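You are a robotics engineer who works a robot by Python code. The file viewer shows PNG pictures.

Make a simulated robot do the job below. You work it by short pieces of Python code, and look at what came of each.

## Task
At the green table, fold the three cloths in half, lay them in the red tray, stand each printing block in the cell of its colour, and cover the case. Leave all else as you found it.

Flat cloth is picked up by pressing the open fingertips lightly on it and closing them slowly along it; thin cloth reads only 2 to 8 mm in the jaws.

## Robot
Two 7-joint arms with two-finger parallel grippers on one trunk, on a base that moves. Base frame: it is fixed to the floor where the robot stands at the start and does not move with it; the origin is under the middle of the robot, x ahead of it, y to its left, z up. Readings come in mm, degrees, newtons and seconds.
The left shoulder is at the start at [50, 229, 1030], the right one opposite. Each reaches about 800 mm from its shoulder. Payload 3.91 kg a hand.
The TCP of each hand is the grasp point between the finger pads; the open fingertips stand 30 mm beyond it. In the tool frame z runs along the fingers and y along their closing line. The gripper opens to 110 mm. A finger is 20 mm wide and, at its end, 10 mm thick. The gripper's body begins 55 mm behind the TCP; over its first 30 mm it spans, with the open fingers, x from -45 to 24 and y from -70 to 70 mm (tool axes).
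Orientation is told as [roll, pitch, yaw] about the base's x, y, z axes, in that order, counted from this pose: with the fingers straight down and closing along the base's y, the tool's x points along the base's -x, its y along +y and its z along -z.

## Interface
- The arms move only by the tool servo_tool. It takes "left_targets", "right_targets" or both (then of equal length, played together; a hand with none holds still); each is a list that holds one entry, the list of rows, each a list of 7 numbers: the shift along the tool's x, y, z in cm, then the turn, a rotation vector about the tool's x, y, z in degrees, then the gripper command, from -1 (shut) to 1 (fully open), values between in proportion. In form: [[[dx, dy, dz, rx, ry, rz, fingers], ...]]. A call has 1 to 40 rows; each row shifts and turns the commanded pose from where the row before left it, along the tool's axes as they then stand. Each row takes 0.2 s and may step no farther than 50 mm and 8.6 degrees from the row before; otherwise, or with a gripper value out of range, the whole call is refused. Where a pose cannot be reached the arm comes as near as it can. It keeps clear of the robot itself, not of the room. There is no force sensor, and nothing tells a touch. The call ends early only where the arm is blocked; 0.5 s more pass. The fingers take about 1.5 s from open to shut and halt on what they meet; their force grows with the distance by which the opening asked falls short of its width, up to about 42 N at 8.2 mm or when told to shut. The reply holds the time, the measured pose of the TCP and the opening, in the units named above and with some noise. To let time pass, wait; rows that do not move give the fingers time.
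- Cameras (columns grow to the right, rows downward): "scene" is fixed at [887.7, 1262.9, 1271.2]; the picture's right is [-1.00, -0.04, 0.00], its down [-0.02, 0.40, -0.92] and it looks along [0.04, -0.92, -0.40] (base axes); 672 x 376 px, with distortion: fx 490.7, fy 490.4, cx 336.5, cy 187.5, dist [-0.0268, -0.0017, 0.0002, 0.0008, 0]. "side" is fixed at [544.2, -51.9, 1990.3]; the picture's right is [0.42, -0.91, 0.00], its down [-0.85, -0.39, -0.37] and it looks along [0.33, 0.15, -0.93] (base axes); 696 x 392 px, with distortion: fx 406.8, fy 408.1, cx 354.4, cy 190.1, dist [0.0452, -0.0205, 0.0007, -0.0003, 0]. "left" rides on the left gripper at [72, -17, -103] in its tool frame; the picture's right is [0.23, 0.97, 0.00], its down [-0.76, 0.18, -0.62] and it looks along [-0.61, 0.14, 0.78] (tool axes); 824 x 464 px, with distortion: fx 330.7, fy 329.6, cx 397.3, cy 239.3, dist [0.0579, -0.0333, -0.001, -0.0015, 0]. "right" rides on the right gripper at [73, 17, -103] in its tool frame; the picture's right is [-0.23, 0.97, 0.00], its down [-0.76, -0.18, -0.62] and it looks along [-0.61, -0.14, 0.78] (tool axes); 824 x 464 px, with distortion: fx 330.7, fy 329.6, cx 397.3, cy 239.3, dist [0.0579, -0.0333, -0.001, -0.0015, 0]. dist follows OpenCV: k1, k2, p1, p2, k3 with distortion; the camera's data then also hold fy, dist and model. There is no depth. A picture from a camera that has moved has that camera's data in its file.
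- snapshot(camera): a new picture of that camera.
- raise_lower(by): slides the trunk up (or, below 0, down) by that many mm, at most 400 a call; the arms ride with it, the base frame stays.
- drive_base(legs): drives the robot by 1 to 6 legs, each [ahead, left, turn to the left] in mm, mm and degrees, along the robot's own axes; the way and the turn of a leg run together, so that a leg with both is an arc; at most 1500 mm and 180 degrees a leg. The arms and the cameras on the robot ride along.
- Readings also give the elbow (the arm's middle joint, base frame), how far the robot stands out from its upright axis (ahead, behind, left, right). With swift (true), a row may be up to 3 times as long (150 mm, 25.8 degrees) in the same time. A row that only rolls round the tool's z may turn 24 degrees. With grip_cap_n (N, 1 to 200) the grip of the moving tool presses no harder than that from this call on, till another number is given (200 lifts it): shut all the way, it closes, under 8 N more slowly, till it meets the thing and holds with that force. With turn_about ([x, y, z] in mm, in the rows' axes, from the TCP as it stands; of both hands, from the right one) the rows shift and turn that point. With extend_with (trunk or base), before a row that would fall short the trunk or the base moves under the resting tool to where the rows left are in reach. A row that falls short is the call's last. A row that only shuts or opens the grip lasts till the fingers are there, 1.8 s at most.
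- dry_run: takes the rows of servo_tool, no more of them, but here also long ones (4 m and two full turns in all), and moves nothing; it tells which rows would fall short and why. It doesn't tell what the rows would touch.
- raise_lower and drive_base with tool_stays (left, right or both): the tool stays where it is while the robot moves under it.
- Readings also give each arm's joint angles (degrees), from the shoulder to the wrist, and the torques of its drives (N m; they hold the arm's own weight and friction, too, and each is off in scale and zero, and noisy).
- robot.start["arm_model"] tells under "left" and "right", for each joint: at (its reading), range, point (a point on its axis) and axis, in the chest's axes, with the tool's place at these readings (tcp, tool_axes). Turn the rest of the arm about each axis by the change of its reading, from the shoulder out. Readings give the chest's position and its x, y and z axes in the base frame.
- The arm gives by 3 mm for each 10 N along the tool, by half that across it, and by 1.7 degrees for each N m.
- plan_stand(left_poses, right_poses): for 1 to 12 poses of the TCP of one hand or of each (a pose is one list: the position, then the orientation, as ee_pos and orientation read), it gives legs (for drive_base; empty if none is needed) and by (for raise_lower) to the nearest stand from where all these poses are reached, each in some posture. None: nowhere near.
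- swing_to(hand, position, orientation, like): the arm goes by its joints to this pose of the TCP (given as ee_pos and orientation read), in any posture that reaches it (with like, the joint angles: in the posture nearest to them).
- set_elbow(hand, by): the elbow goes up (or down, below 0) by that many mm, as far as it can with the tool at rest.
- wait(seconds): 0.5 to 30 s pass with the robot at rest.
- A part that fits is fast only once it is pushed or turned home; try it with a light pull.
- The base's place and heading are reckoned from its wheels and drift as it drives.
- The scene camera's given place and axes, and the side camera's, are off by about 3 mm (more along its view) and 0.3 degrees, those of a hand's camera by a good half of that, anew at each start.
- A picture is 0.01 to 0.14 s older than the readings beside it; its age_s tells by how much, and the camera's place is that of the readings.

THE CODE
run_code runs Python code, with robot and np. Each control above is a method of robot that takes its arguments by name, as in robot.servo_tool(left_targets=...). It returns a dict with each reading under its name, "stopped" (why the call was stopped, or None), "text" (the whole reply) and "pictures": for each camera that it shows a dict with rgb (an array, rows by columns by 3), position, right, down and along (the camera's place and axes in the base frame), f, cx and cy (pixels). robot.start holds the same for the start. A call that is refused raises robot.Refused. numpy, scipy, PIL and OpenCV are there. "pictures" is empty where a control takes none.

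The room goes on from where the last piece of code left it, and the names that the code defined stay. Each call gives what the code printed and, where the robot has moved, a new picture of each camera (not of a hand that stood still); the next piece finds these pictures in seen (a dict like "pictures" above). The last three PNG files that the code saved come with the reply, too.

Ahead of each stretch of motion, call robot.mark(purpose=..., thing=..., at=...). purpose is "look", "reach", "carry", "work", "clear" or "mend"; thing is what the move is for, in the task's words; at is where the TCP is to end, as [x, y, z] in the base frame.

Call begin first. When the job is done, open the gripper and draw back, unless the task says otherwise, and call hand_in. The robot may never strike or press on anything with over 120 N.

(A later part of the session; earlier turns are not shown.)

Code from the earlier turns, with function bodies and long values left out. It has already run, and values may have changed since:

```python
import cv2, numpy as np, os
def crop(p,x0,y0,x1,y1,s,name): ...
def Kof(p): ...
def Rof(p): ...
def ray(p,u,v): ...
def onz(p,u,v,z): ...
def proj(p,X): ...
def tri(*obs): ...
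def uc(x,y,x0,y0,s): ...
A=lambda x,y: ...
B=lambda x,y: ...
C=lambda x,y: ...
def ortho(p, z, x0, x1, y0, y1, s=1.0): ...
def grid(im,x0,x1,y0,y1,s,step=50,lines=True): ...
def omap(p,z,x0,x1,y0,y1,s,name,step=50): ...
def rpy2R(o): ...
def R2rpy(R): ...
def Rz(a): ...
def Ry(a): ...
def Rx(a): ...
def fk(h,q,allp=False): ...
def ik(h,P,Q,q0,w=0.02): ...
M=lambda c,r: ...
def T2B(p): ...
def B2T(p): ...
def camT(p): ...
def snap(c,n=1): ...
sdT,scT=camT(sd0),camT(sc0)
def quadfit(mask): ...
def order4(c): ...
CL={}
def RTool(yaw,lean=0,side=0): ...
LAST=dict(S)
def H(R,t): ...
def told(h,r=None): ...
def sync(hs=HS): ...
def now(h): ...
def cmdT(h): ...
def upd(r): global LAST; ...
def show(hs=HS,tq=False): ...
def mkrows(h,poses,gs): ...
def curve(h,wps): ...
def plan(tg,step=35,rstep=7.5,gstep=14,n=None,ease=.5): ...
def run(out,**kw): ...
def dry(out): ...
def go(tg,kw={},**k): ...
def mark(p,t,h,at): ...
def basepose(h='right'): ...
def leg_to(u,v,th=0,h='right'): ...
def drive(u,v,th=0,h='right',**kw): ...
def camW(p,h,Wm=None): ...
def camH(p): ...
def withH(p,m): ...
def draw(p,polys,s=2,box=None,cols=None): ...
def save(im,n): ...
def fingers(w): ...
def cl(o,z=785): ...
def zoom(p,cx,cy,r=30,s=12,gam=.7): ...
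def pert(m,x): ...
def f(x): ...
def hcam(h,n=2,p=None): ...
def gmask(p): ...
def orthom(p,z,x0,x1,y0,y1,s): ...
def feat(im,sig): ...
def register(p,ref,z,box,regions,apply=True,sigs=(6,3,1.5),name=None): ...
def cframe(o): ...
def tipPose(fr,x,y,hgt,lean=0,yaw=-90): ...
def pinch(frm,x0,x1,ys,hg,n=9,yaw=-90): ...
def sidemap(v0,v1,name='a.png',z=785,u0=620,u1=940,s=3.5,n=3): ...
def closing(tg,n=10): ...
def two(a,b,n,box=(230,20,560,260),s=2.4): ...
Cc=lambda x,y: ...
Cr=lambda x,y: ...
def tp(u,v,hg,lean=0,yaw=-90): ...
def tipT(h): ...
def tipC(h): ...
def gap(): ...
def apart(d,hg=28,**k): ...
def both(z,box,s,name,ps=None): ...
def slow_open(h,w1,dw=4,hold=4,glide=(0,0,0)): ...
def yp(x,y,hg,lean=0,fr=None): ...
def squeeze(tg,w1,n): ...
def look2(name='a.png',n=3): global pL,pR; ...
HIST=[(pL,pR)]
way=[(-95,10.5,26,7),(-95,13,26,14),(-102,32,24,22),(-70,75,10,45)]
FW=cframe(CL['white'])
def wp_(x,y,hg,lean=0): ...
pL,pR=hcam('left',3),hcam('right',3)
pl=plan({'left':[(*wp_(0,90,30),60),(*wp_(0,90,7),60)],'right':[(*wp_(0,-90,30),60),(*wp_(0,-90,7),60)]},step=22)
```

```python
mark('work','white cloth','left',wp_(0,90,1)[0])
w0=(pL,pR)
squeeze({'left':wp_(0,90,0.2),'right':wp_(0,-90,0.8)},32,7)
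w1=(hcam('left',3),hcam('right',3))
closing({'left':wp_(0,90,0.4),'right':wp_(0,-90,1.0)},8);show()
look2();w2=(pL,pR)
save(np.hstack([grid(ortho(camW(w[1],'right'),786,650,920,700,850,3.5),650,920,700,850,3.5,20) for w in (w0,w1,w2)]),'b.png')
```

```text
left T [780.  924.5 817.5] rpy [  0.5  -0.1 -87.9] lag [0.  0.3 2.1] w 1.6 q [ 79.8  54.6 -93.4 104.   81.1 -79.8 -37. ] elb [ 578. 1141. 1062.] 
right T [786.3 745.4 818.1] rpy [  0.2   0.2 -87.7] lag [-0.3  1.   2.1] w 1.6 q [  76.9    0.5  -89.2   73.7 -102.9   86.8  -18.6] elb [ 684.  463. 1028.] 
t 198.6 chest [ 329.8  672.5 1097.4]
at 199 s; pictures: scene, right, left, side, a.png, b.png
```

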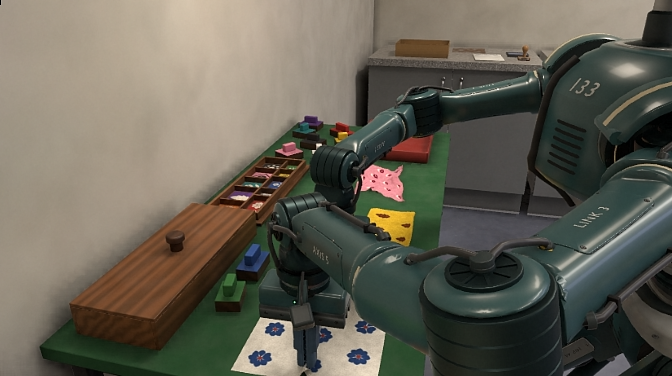

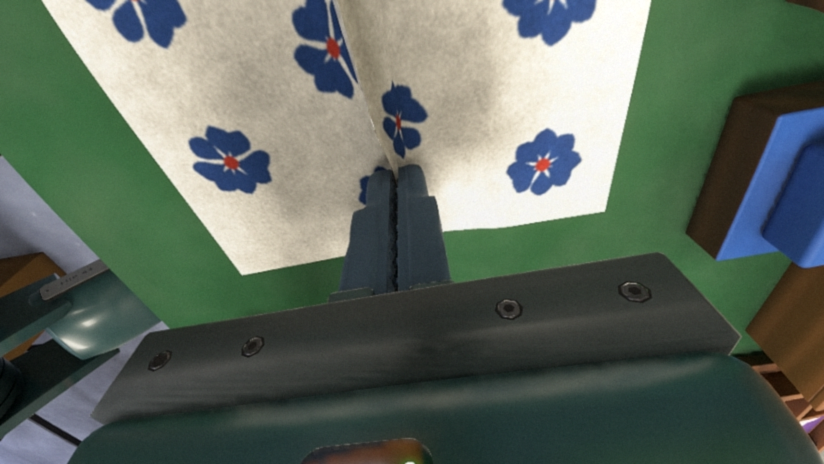

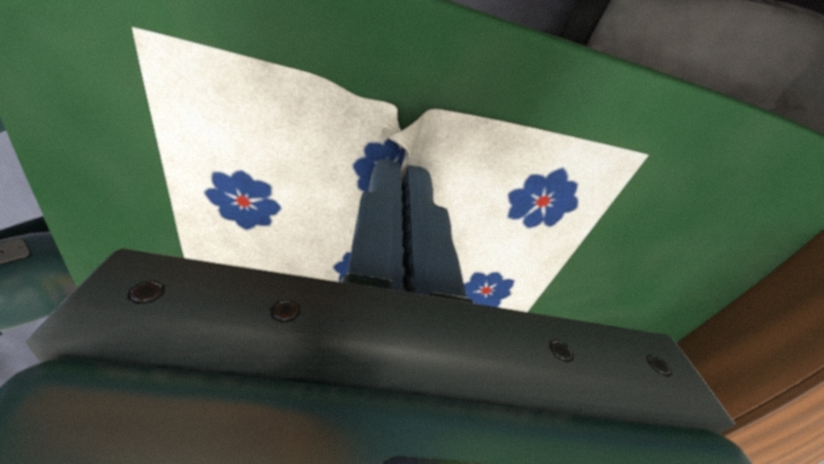

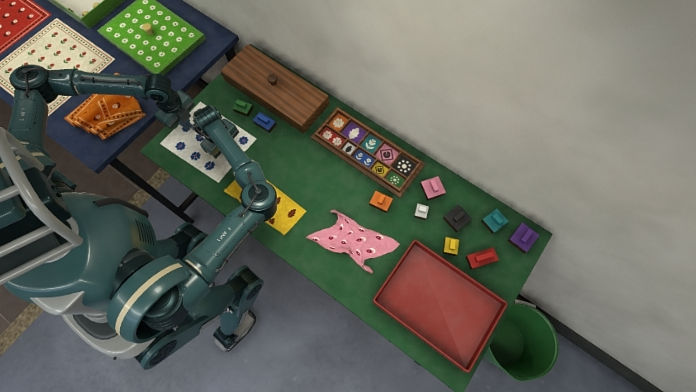

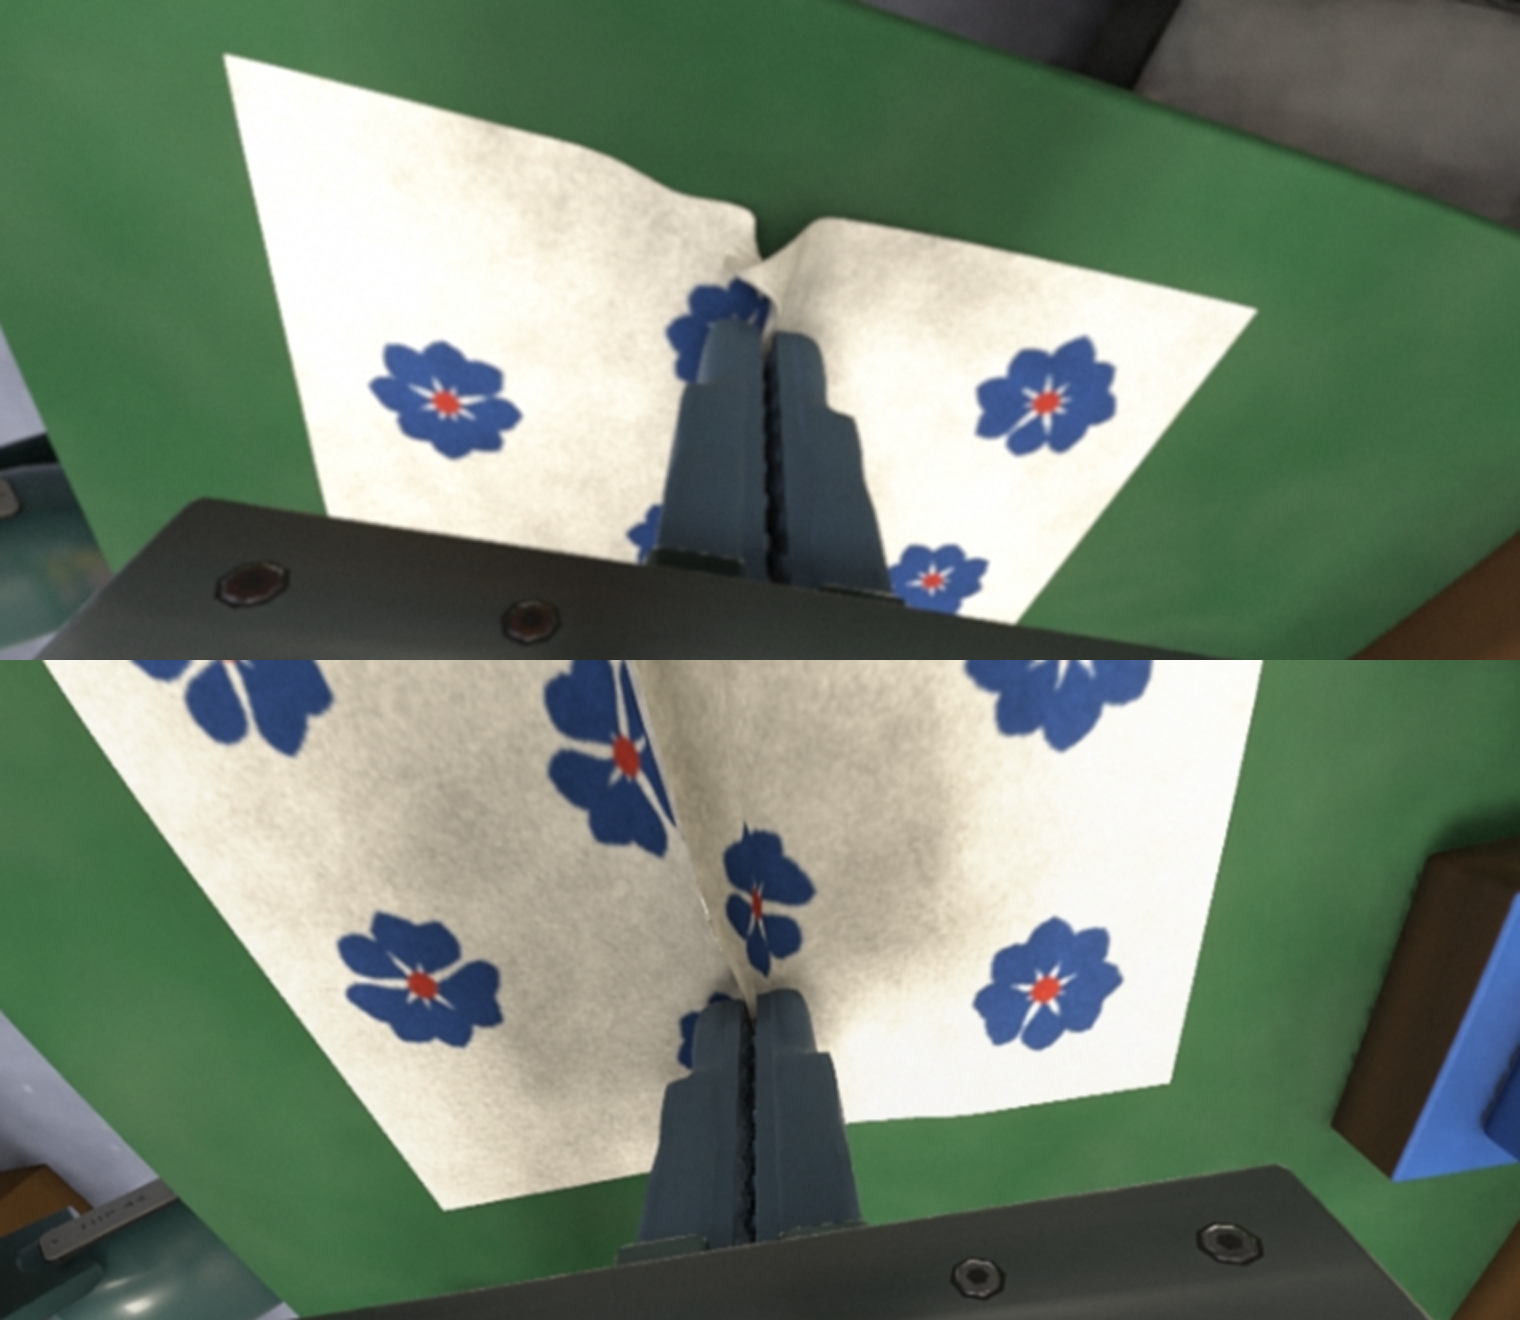

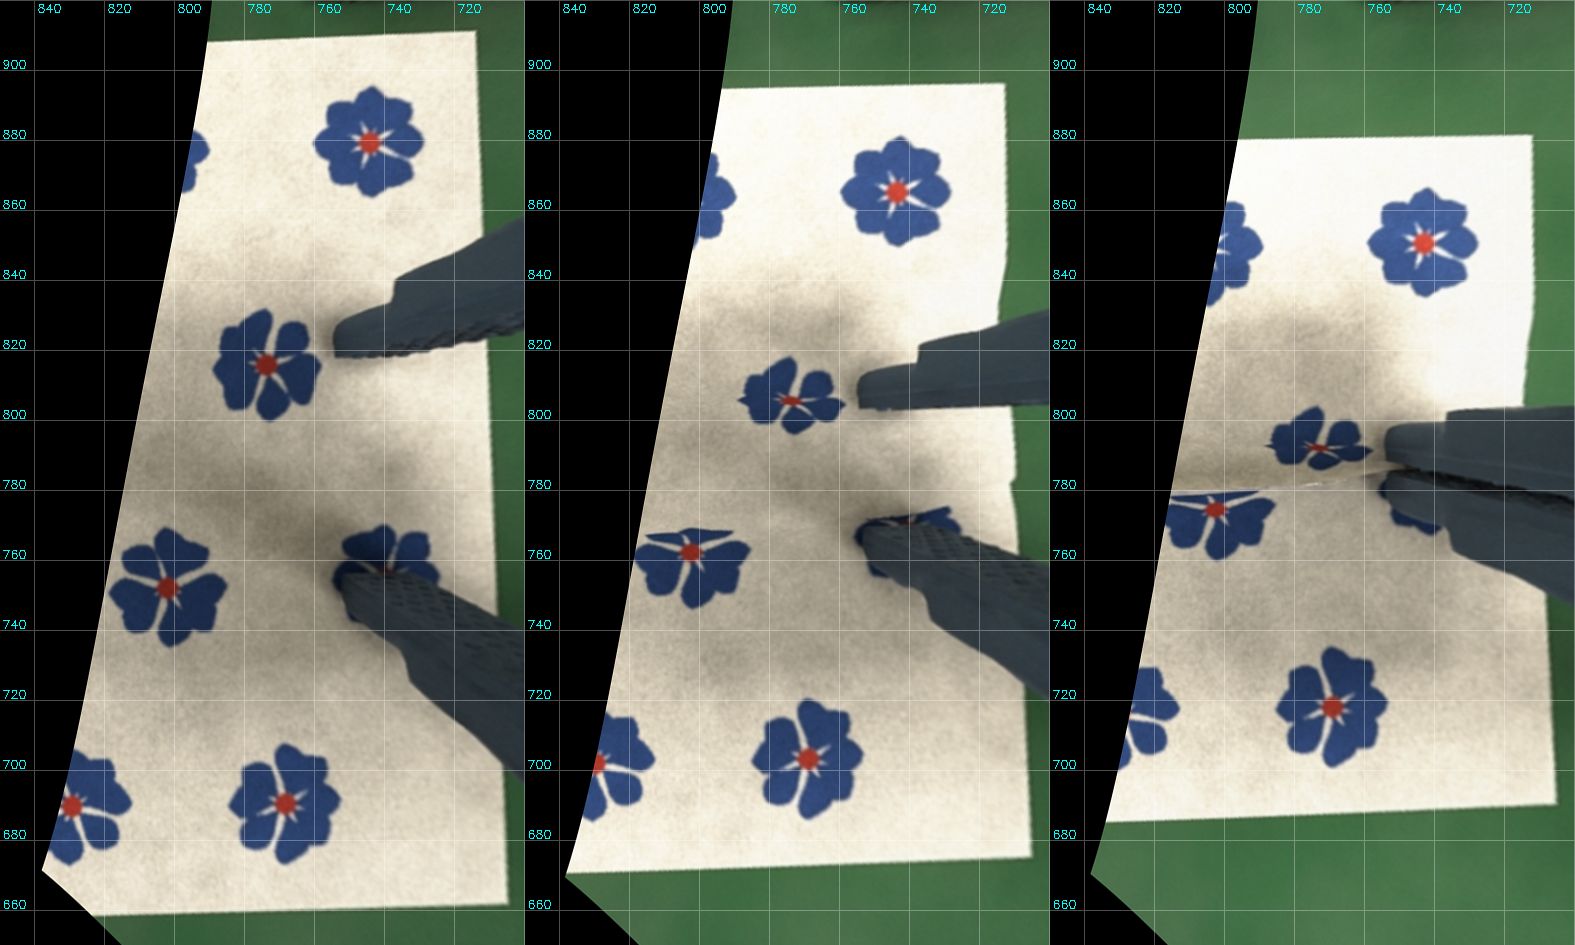

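```python
way=[(0,55,0),(25,108,0),(38,112,0),(18,90,8),(-42,45,19),(-88,9,24)]
mark('work','white cloth','left',wp_(-88,90,9,24)[0])
pl=plan({'left':[(*wp_(x,90,hh,ln),0) for x,hh,ln in way],'right':[(*wp_(x,-90,hh,ln),0) for x,hh,ln in way]},step=17)
r=dry(pl)
if 'every row' in r['text']:
    run(pl);show();look2();HIST.append((pL,pR))
    both(787,(630,930,660,1010),3.5,'b.png',[camW(pL,'left'),camW(pR,'right')])
```

```text
20 rows: every row is in reach
left T [679.4 920.9 821.4] rpy [ 23.9  -0.2 -88. ] lag [-0.5  0.3 -0. ] w 1.6 q [ 72.9  72.5 -98.1 140.9  43.6 -73.1 -10.7] elb [ 491. 1190. 1060.] 
right T [686.6 741.9 821.2] rpy [ 23.8   0.2 -87.9] lag [ 0.1  1.2 -0.2] w 1.6 q [  79.2    2.9 -100.4  109.3 -126.7   90.3   17.7] elb [ 686.  450. 1034.] 
t 203.0 chest [ 330.3  672.6 1095.8]
at 205 s; pictures: scene, right, left, side, a.png, b.png
```

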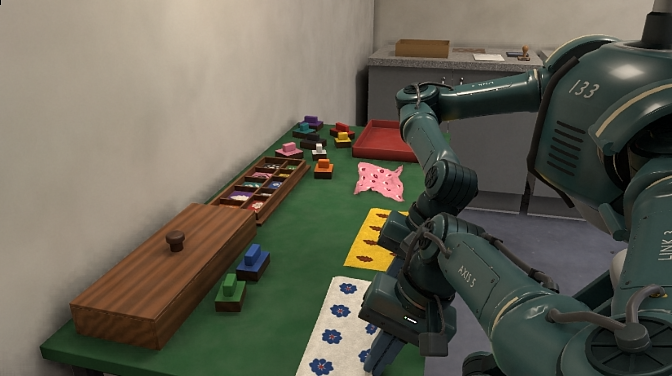

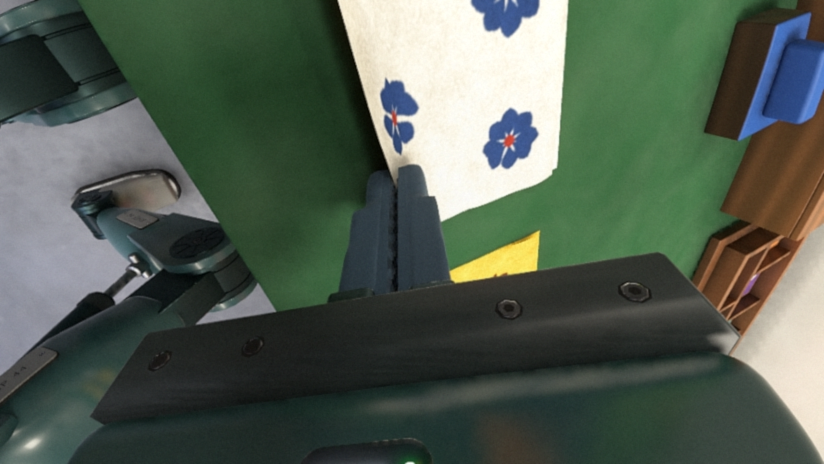

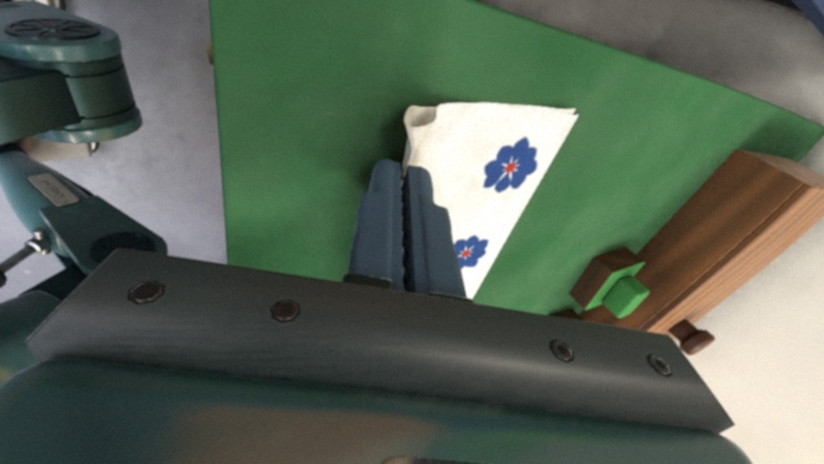

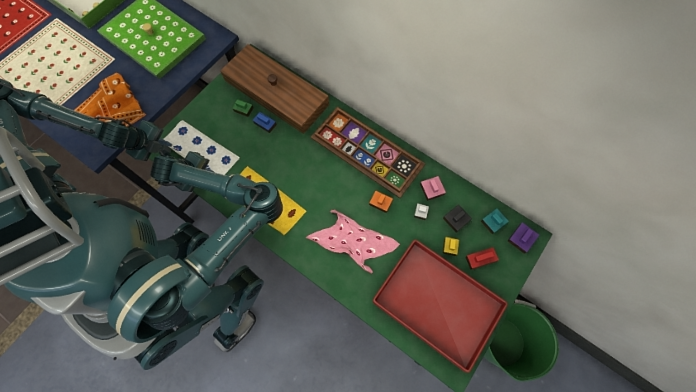

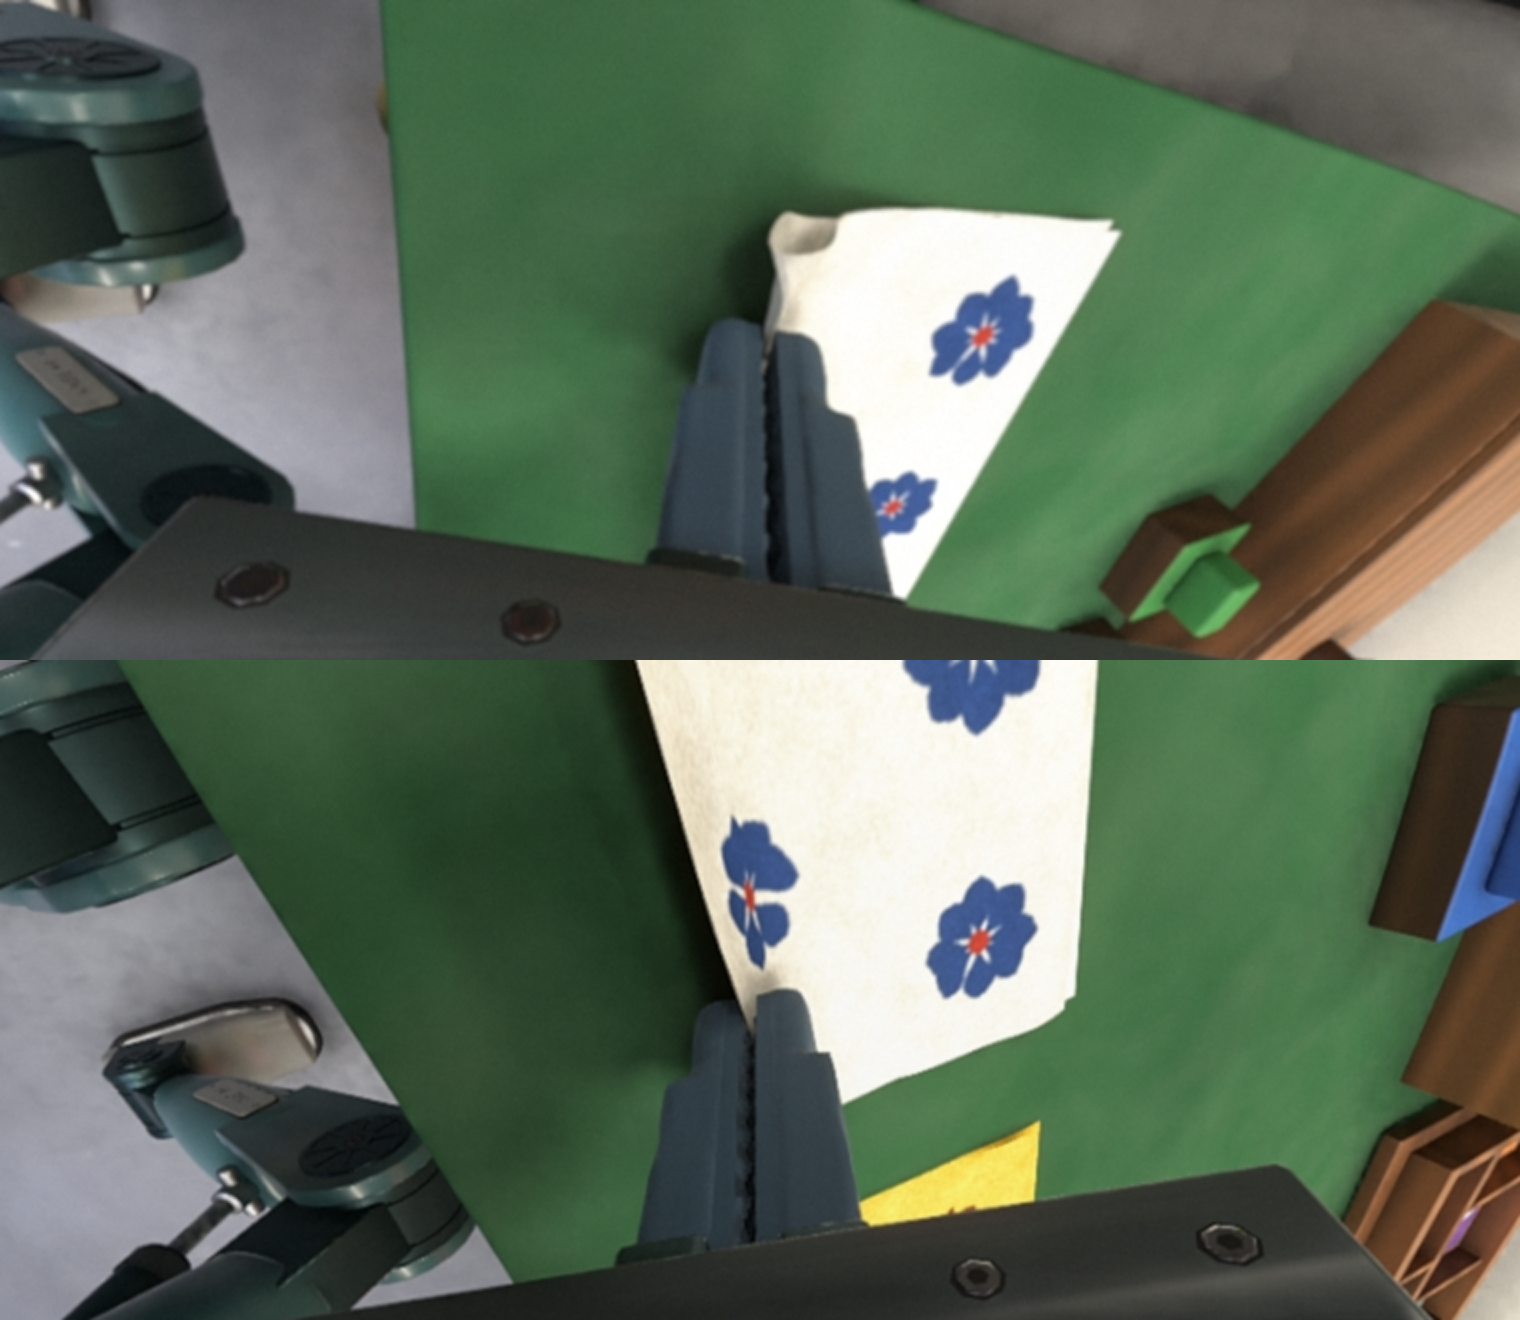

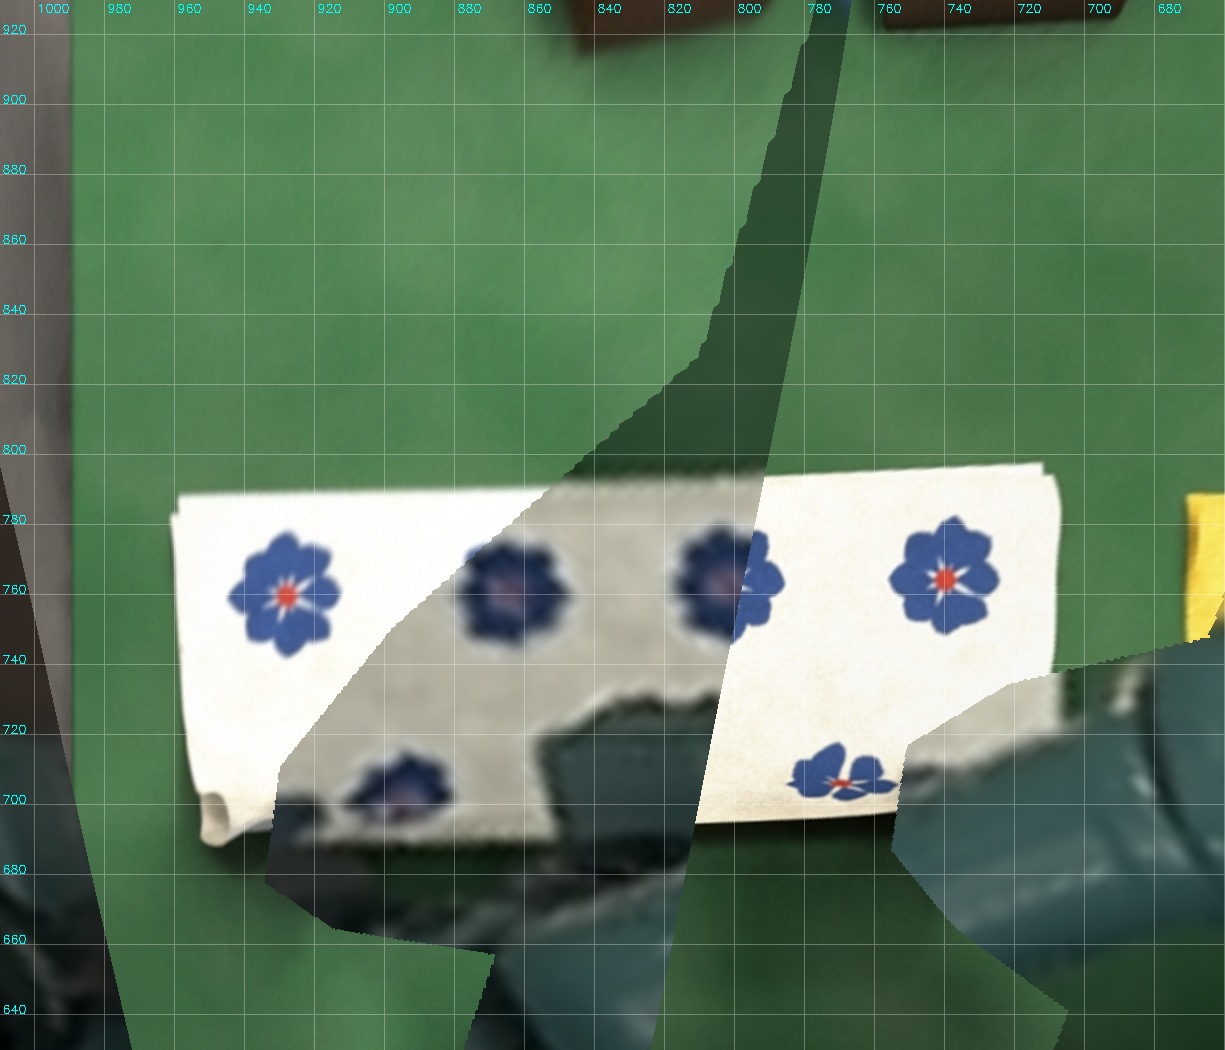

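```python
mark('clear','white cloth','left',wp_(-60,90,85,5)[0])
way=[(-88,10.5,24,7),(-88,13,24,14),(-94,32,21,22),(-40,85,0,36)]
pl=plan({'left':[(*wp_(x,90,hh,ln),g) for x,hh,ln,g in way],'right':[(*wp_(x,-90,hh,ln),g) for x,hh,ln,g in way]},step=25,gstep=7)
run(pl)
pL,pR=hcam('left',3),hcam('right',3);HIST.append((pL,pR))
both(787,(630,930,660,1010),3,'b.png',[camW(pL,'left'),camW(pR,'right')])
mark('mend','pink cloth','left',tp(800,260,60)[0])
drive(330,250);show()
pL,pR=hcam('left',3),hcam('right',3)
sdN=camT(snap('side',6))
both(787,(630,1160,100,700),2,'a.png',[camW(pL,'left'),camW(pR,'right')])
```

```text
leg [  -1.4 -422.8   -0.3] -> [329.1 249.    0. ]
left T [734.2 497.4 899.7] rpy [  0.    0.2 -88.2] lag [0. 0. 0.] w 36.1 q [ 87.8  60.4 -88.9 115.9  88.5 -89.8 -31.8] elb [ 551.  736. 1091.] 
right T [746.  318.  899.3] rpy [ -0.3   0.2 -88.2] lag [0. 0. 0.] w 35.9 q [ 82.9   3.  -83.3  86.2 -97.2  95.7  -9.4] elb [ 688.   25. 1062.] 
t 211.4 chest [ 329.1  249.  1098. ]
at 211 s; pictures: scene, right, left, side, b.png, a.png
```

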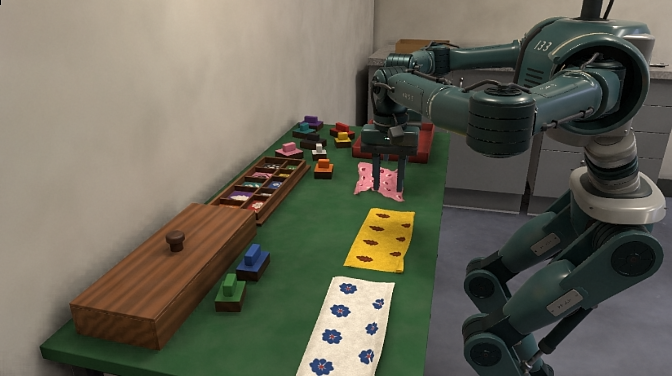

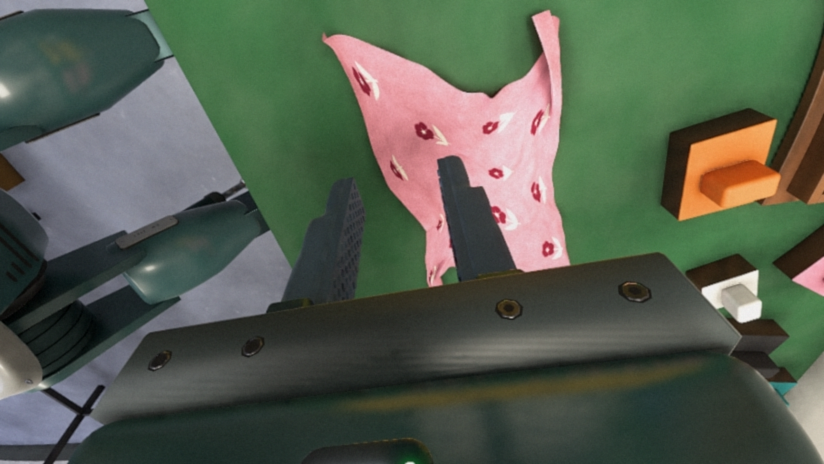

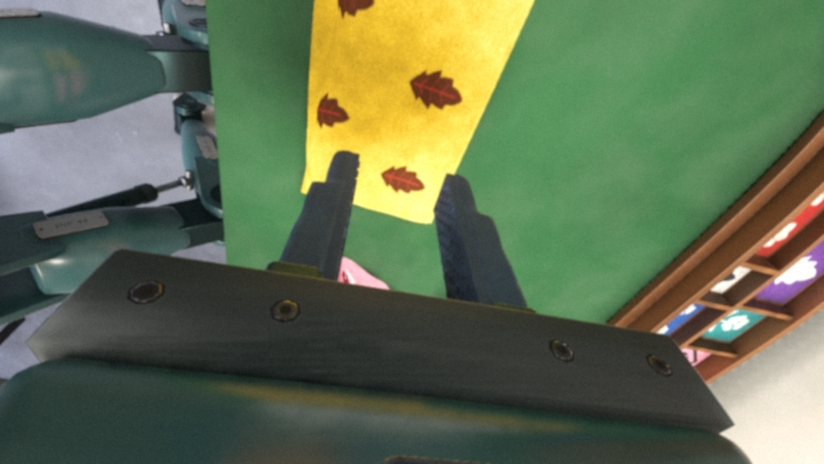

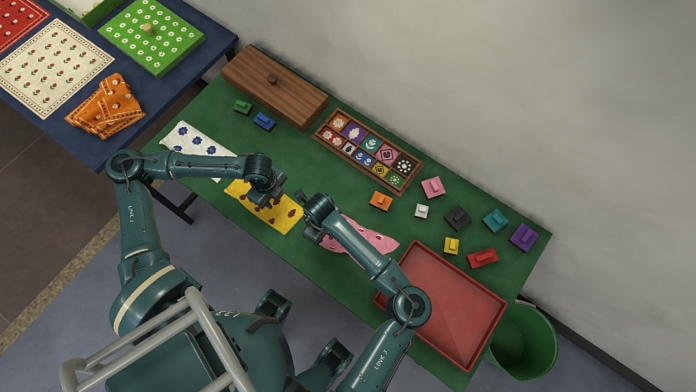

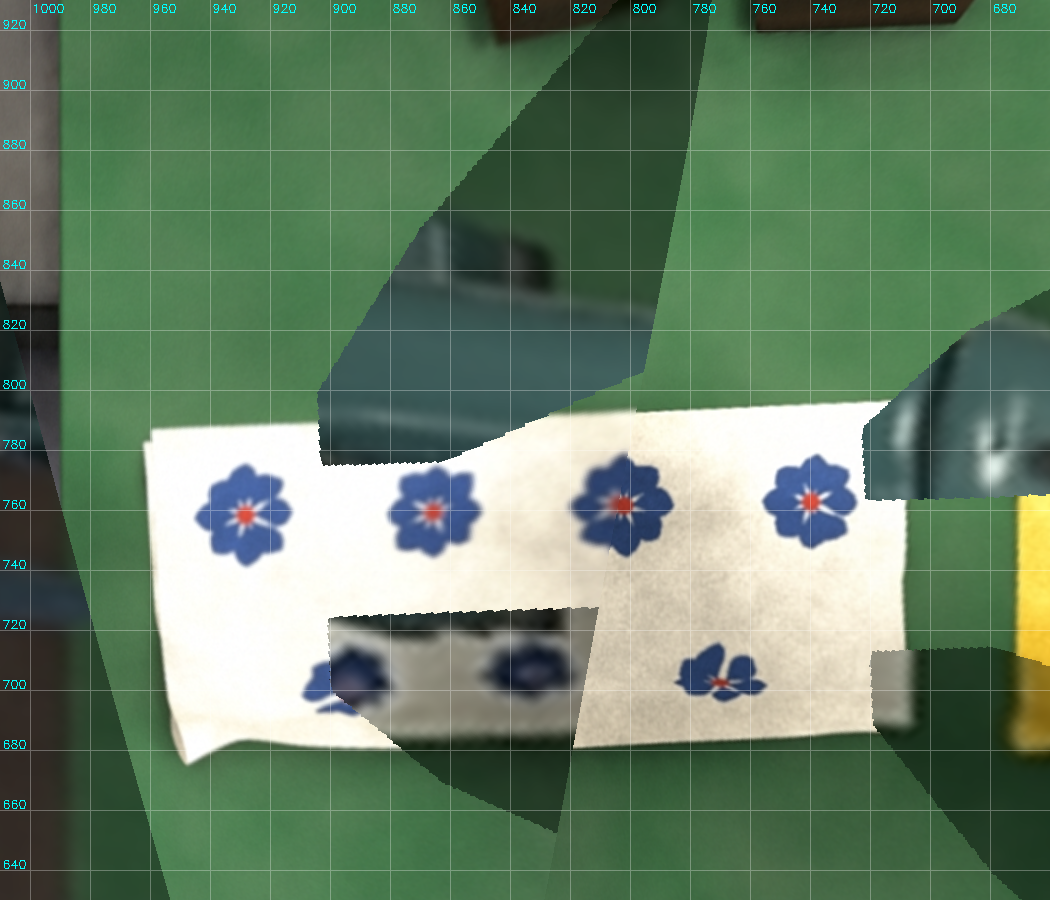

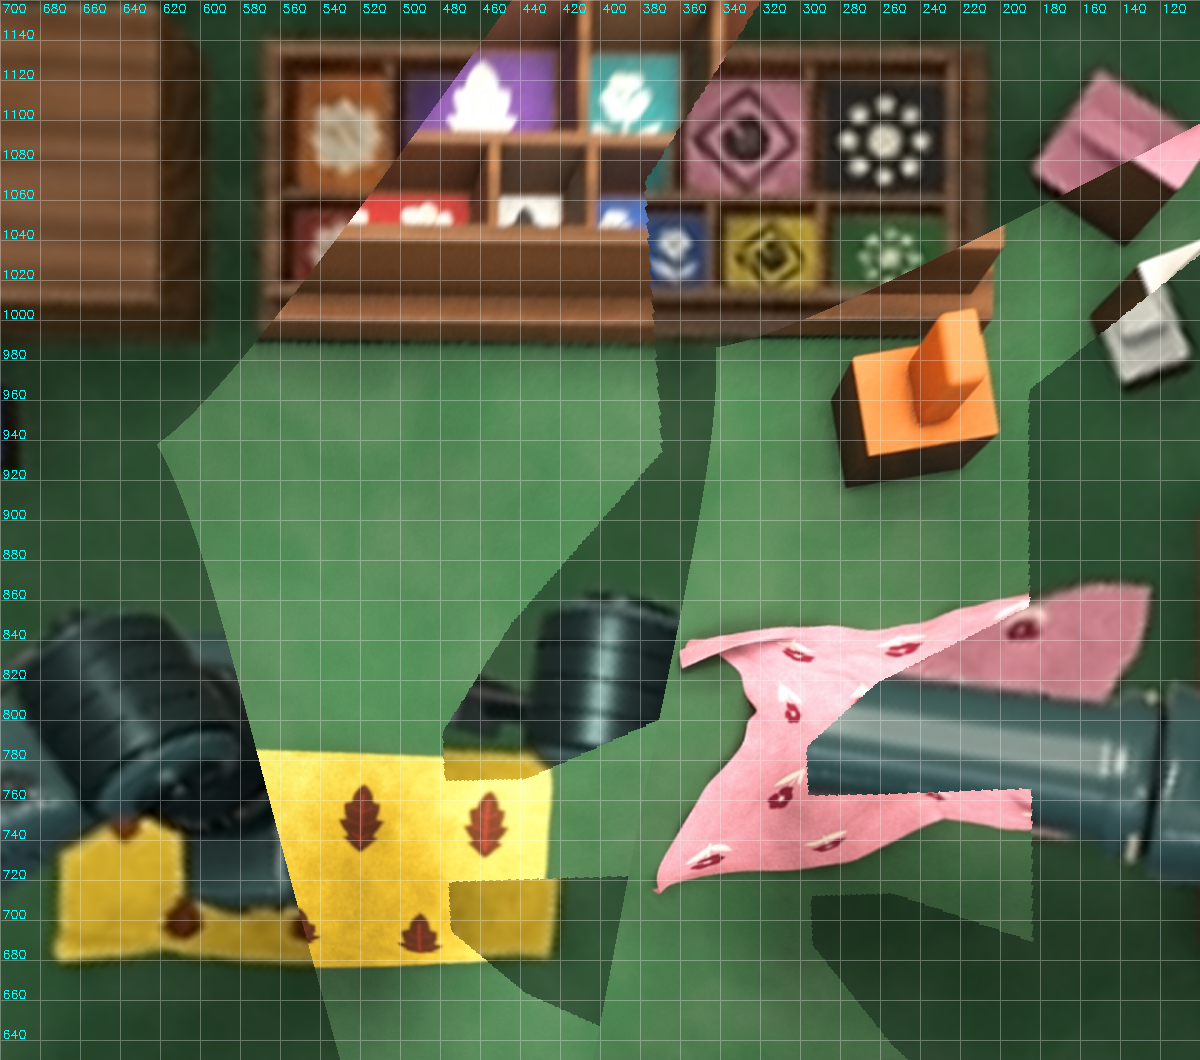

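```python
mark('mend','pink cloth','right',tp(812,250,0)[0])
go({'right':[(*tp(808,256,35),30),(*tp(812,250,12),30)]},step=25);show(['right'],tq=True);tq0=np.array(LAST['right_joint torques'])
go({'right':[(*tp(812,250,-8),30)]},step=6);show(['right'],tq=True);tq1=np.array(LAST['right_joint torques'])
r0=hcam('right',3)
crop(r0,100,0,700,330,2.5,'a.png')
```

```text
right T [812.4 250.6 826.4] rpy [ -0.2  -0.1 -90.1] lag [ 0.4  0.6 -0.6] w 30.6 q [  77.4   11.1  -87.2   78.6 -102.    88.   -22.5] elb [ 680.  -19. 1032.] ('tq', [11.31, -0.86, 4.87, 1.15, -0.13, 0.1, 0.12])
t 213.0 chest [ 329.2  250.2 1097.7]
right T [812.2 251.1 818. ] rpy [ -0.   -0.2 -90.1] lag [ 0.2  1.1 11. ] w 28.1 q [  76.6   10.7  -87.8   77.8 -102.8   87.2  -22.7] elb [ 679.  -17. 1027.] ('tq', [5.3, -1.75, 0.69, -0.38, -0.56, -0.88, 0.12])
t 214.2 chest [ 327.7  250.  1097.9]
at 214 s; pictures: scene, right, side, a.png
```

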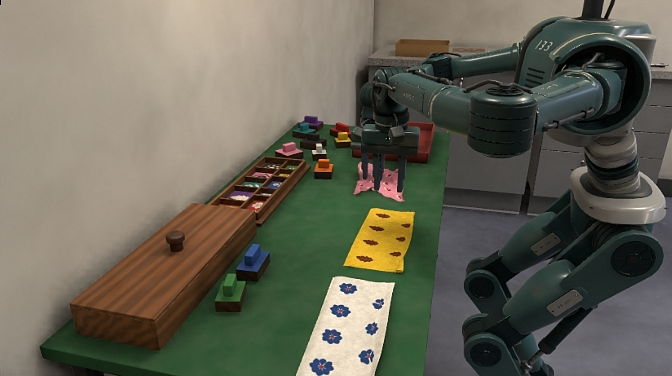

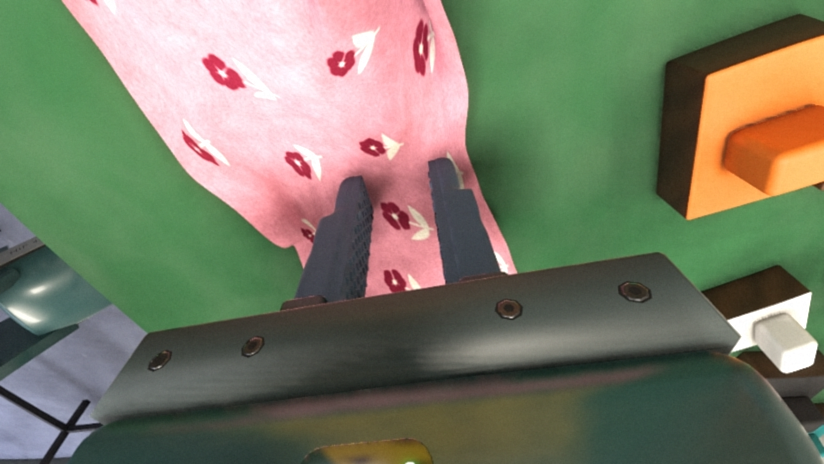

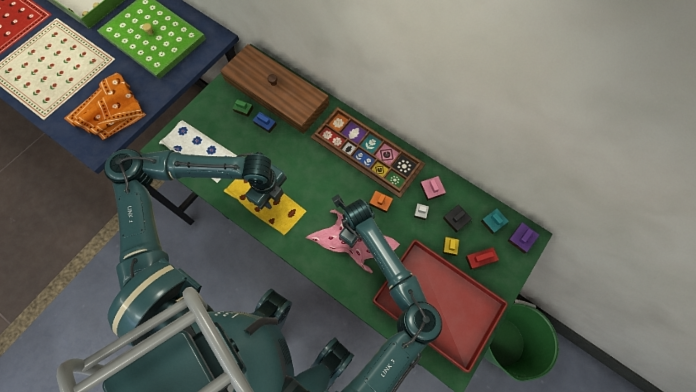

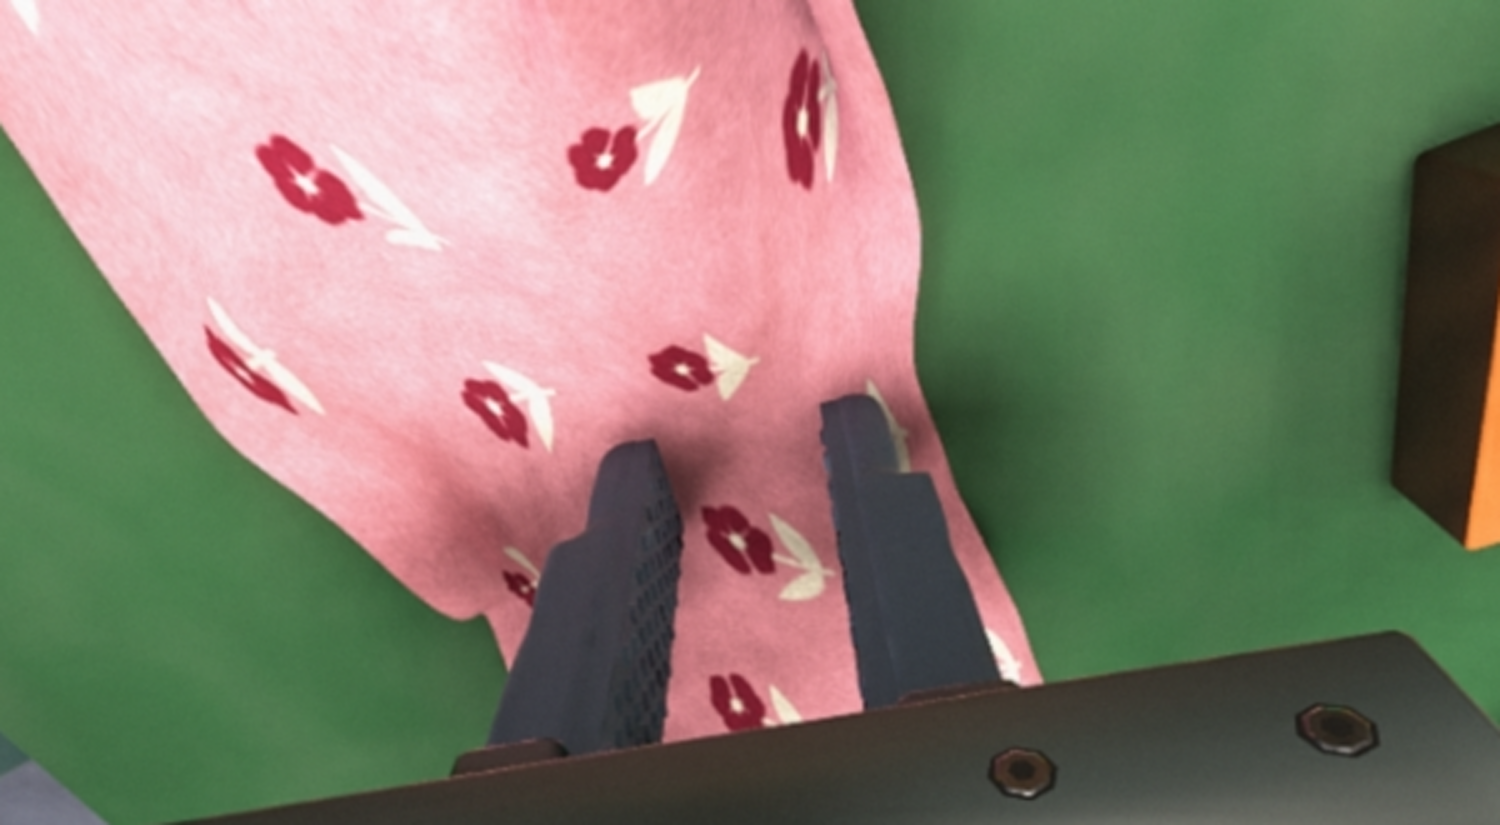

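```python
def force(h,tq0=None):
    q=np.array(LAST[h+'_joint angles']);P,Q=fk(h,q);J=np.zeros((3,7))
    for i in range(7):
        d=np.zeros(7);d[i]=.1;P2,Q2=fk(h,q+d);J[:,i]=((P2+30*Q2[:,2])-(P+30*Q[:,2]))/np.radians(.1)/1000
    return -np.linalg.lstsq(J.T,np.array(LAST[h+'_joint torques'])-tq0,rcond=None)[0]
print(force('right',tq0))
go({'right':[(*tp(812,250,-17),30)]},step=5);show(['right'],tq=True);print(force('right',tq0))
r0=hcam('right',3)
squeeze({'right':tp(812,250,-17)},58,10);show(['right'],tq=True)
r1=hcam('right',3)
save(np.vstack([cv2.resize(p['rgb'][:300,60:660],None,fx=2.2,fy=2.2,interpolation=cv2.INTER_CUBIC) for p in (r0,r1)]),'a.png')
both(787,(660,900,100,400),4,'b.png',[camW(r1,'right')])
```

```text
[-3.9 -4.6 17.2]
right T [813.2 251.  818.2] rpy [  0.1  -0.2 -90. ] lag [ 1.2  1.  20.2] w 30.6 q [  76.6   10.5  -87.8   77.3 -102.9   87.1  -23.1] elb [ 680.  -16. 1027.] ('tq', [-1.41, -1.45, -2.92, -0.18, -0.11, -1.34, 0.11])
t 215.0 chest [ 326.6  249.8 1098.1]
[-2.  -5.6 30.6]
right T [822.3 250.9 818.4] rpy [  0.8   0.3 -89.8] lag [10.3  0.9 20.5] w 55.0 q [  76.8   10.4  -87.5   76.2 -103.2   86.4  -24.3] elb [ 680.  -15. 1028.] ('tq', [-4.66, -6.98, -4.6, 3.96, 5.65, 1.39, 0.27])
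t 218.8 chest [ 328.8  250.1 1097.7]
at 219 s; pictures: scene, right, side, a.png, b.png
```

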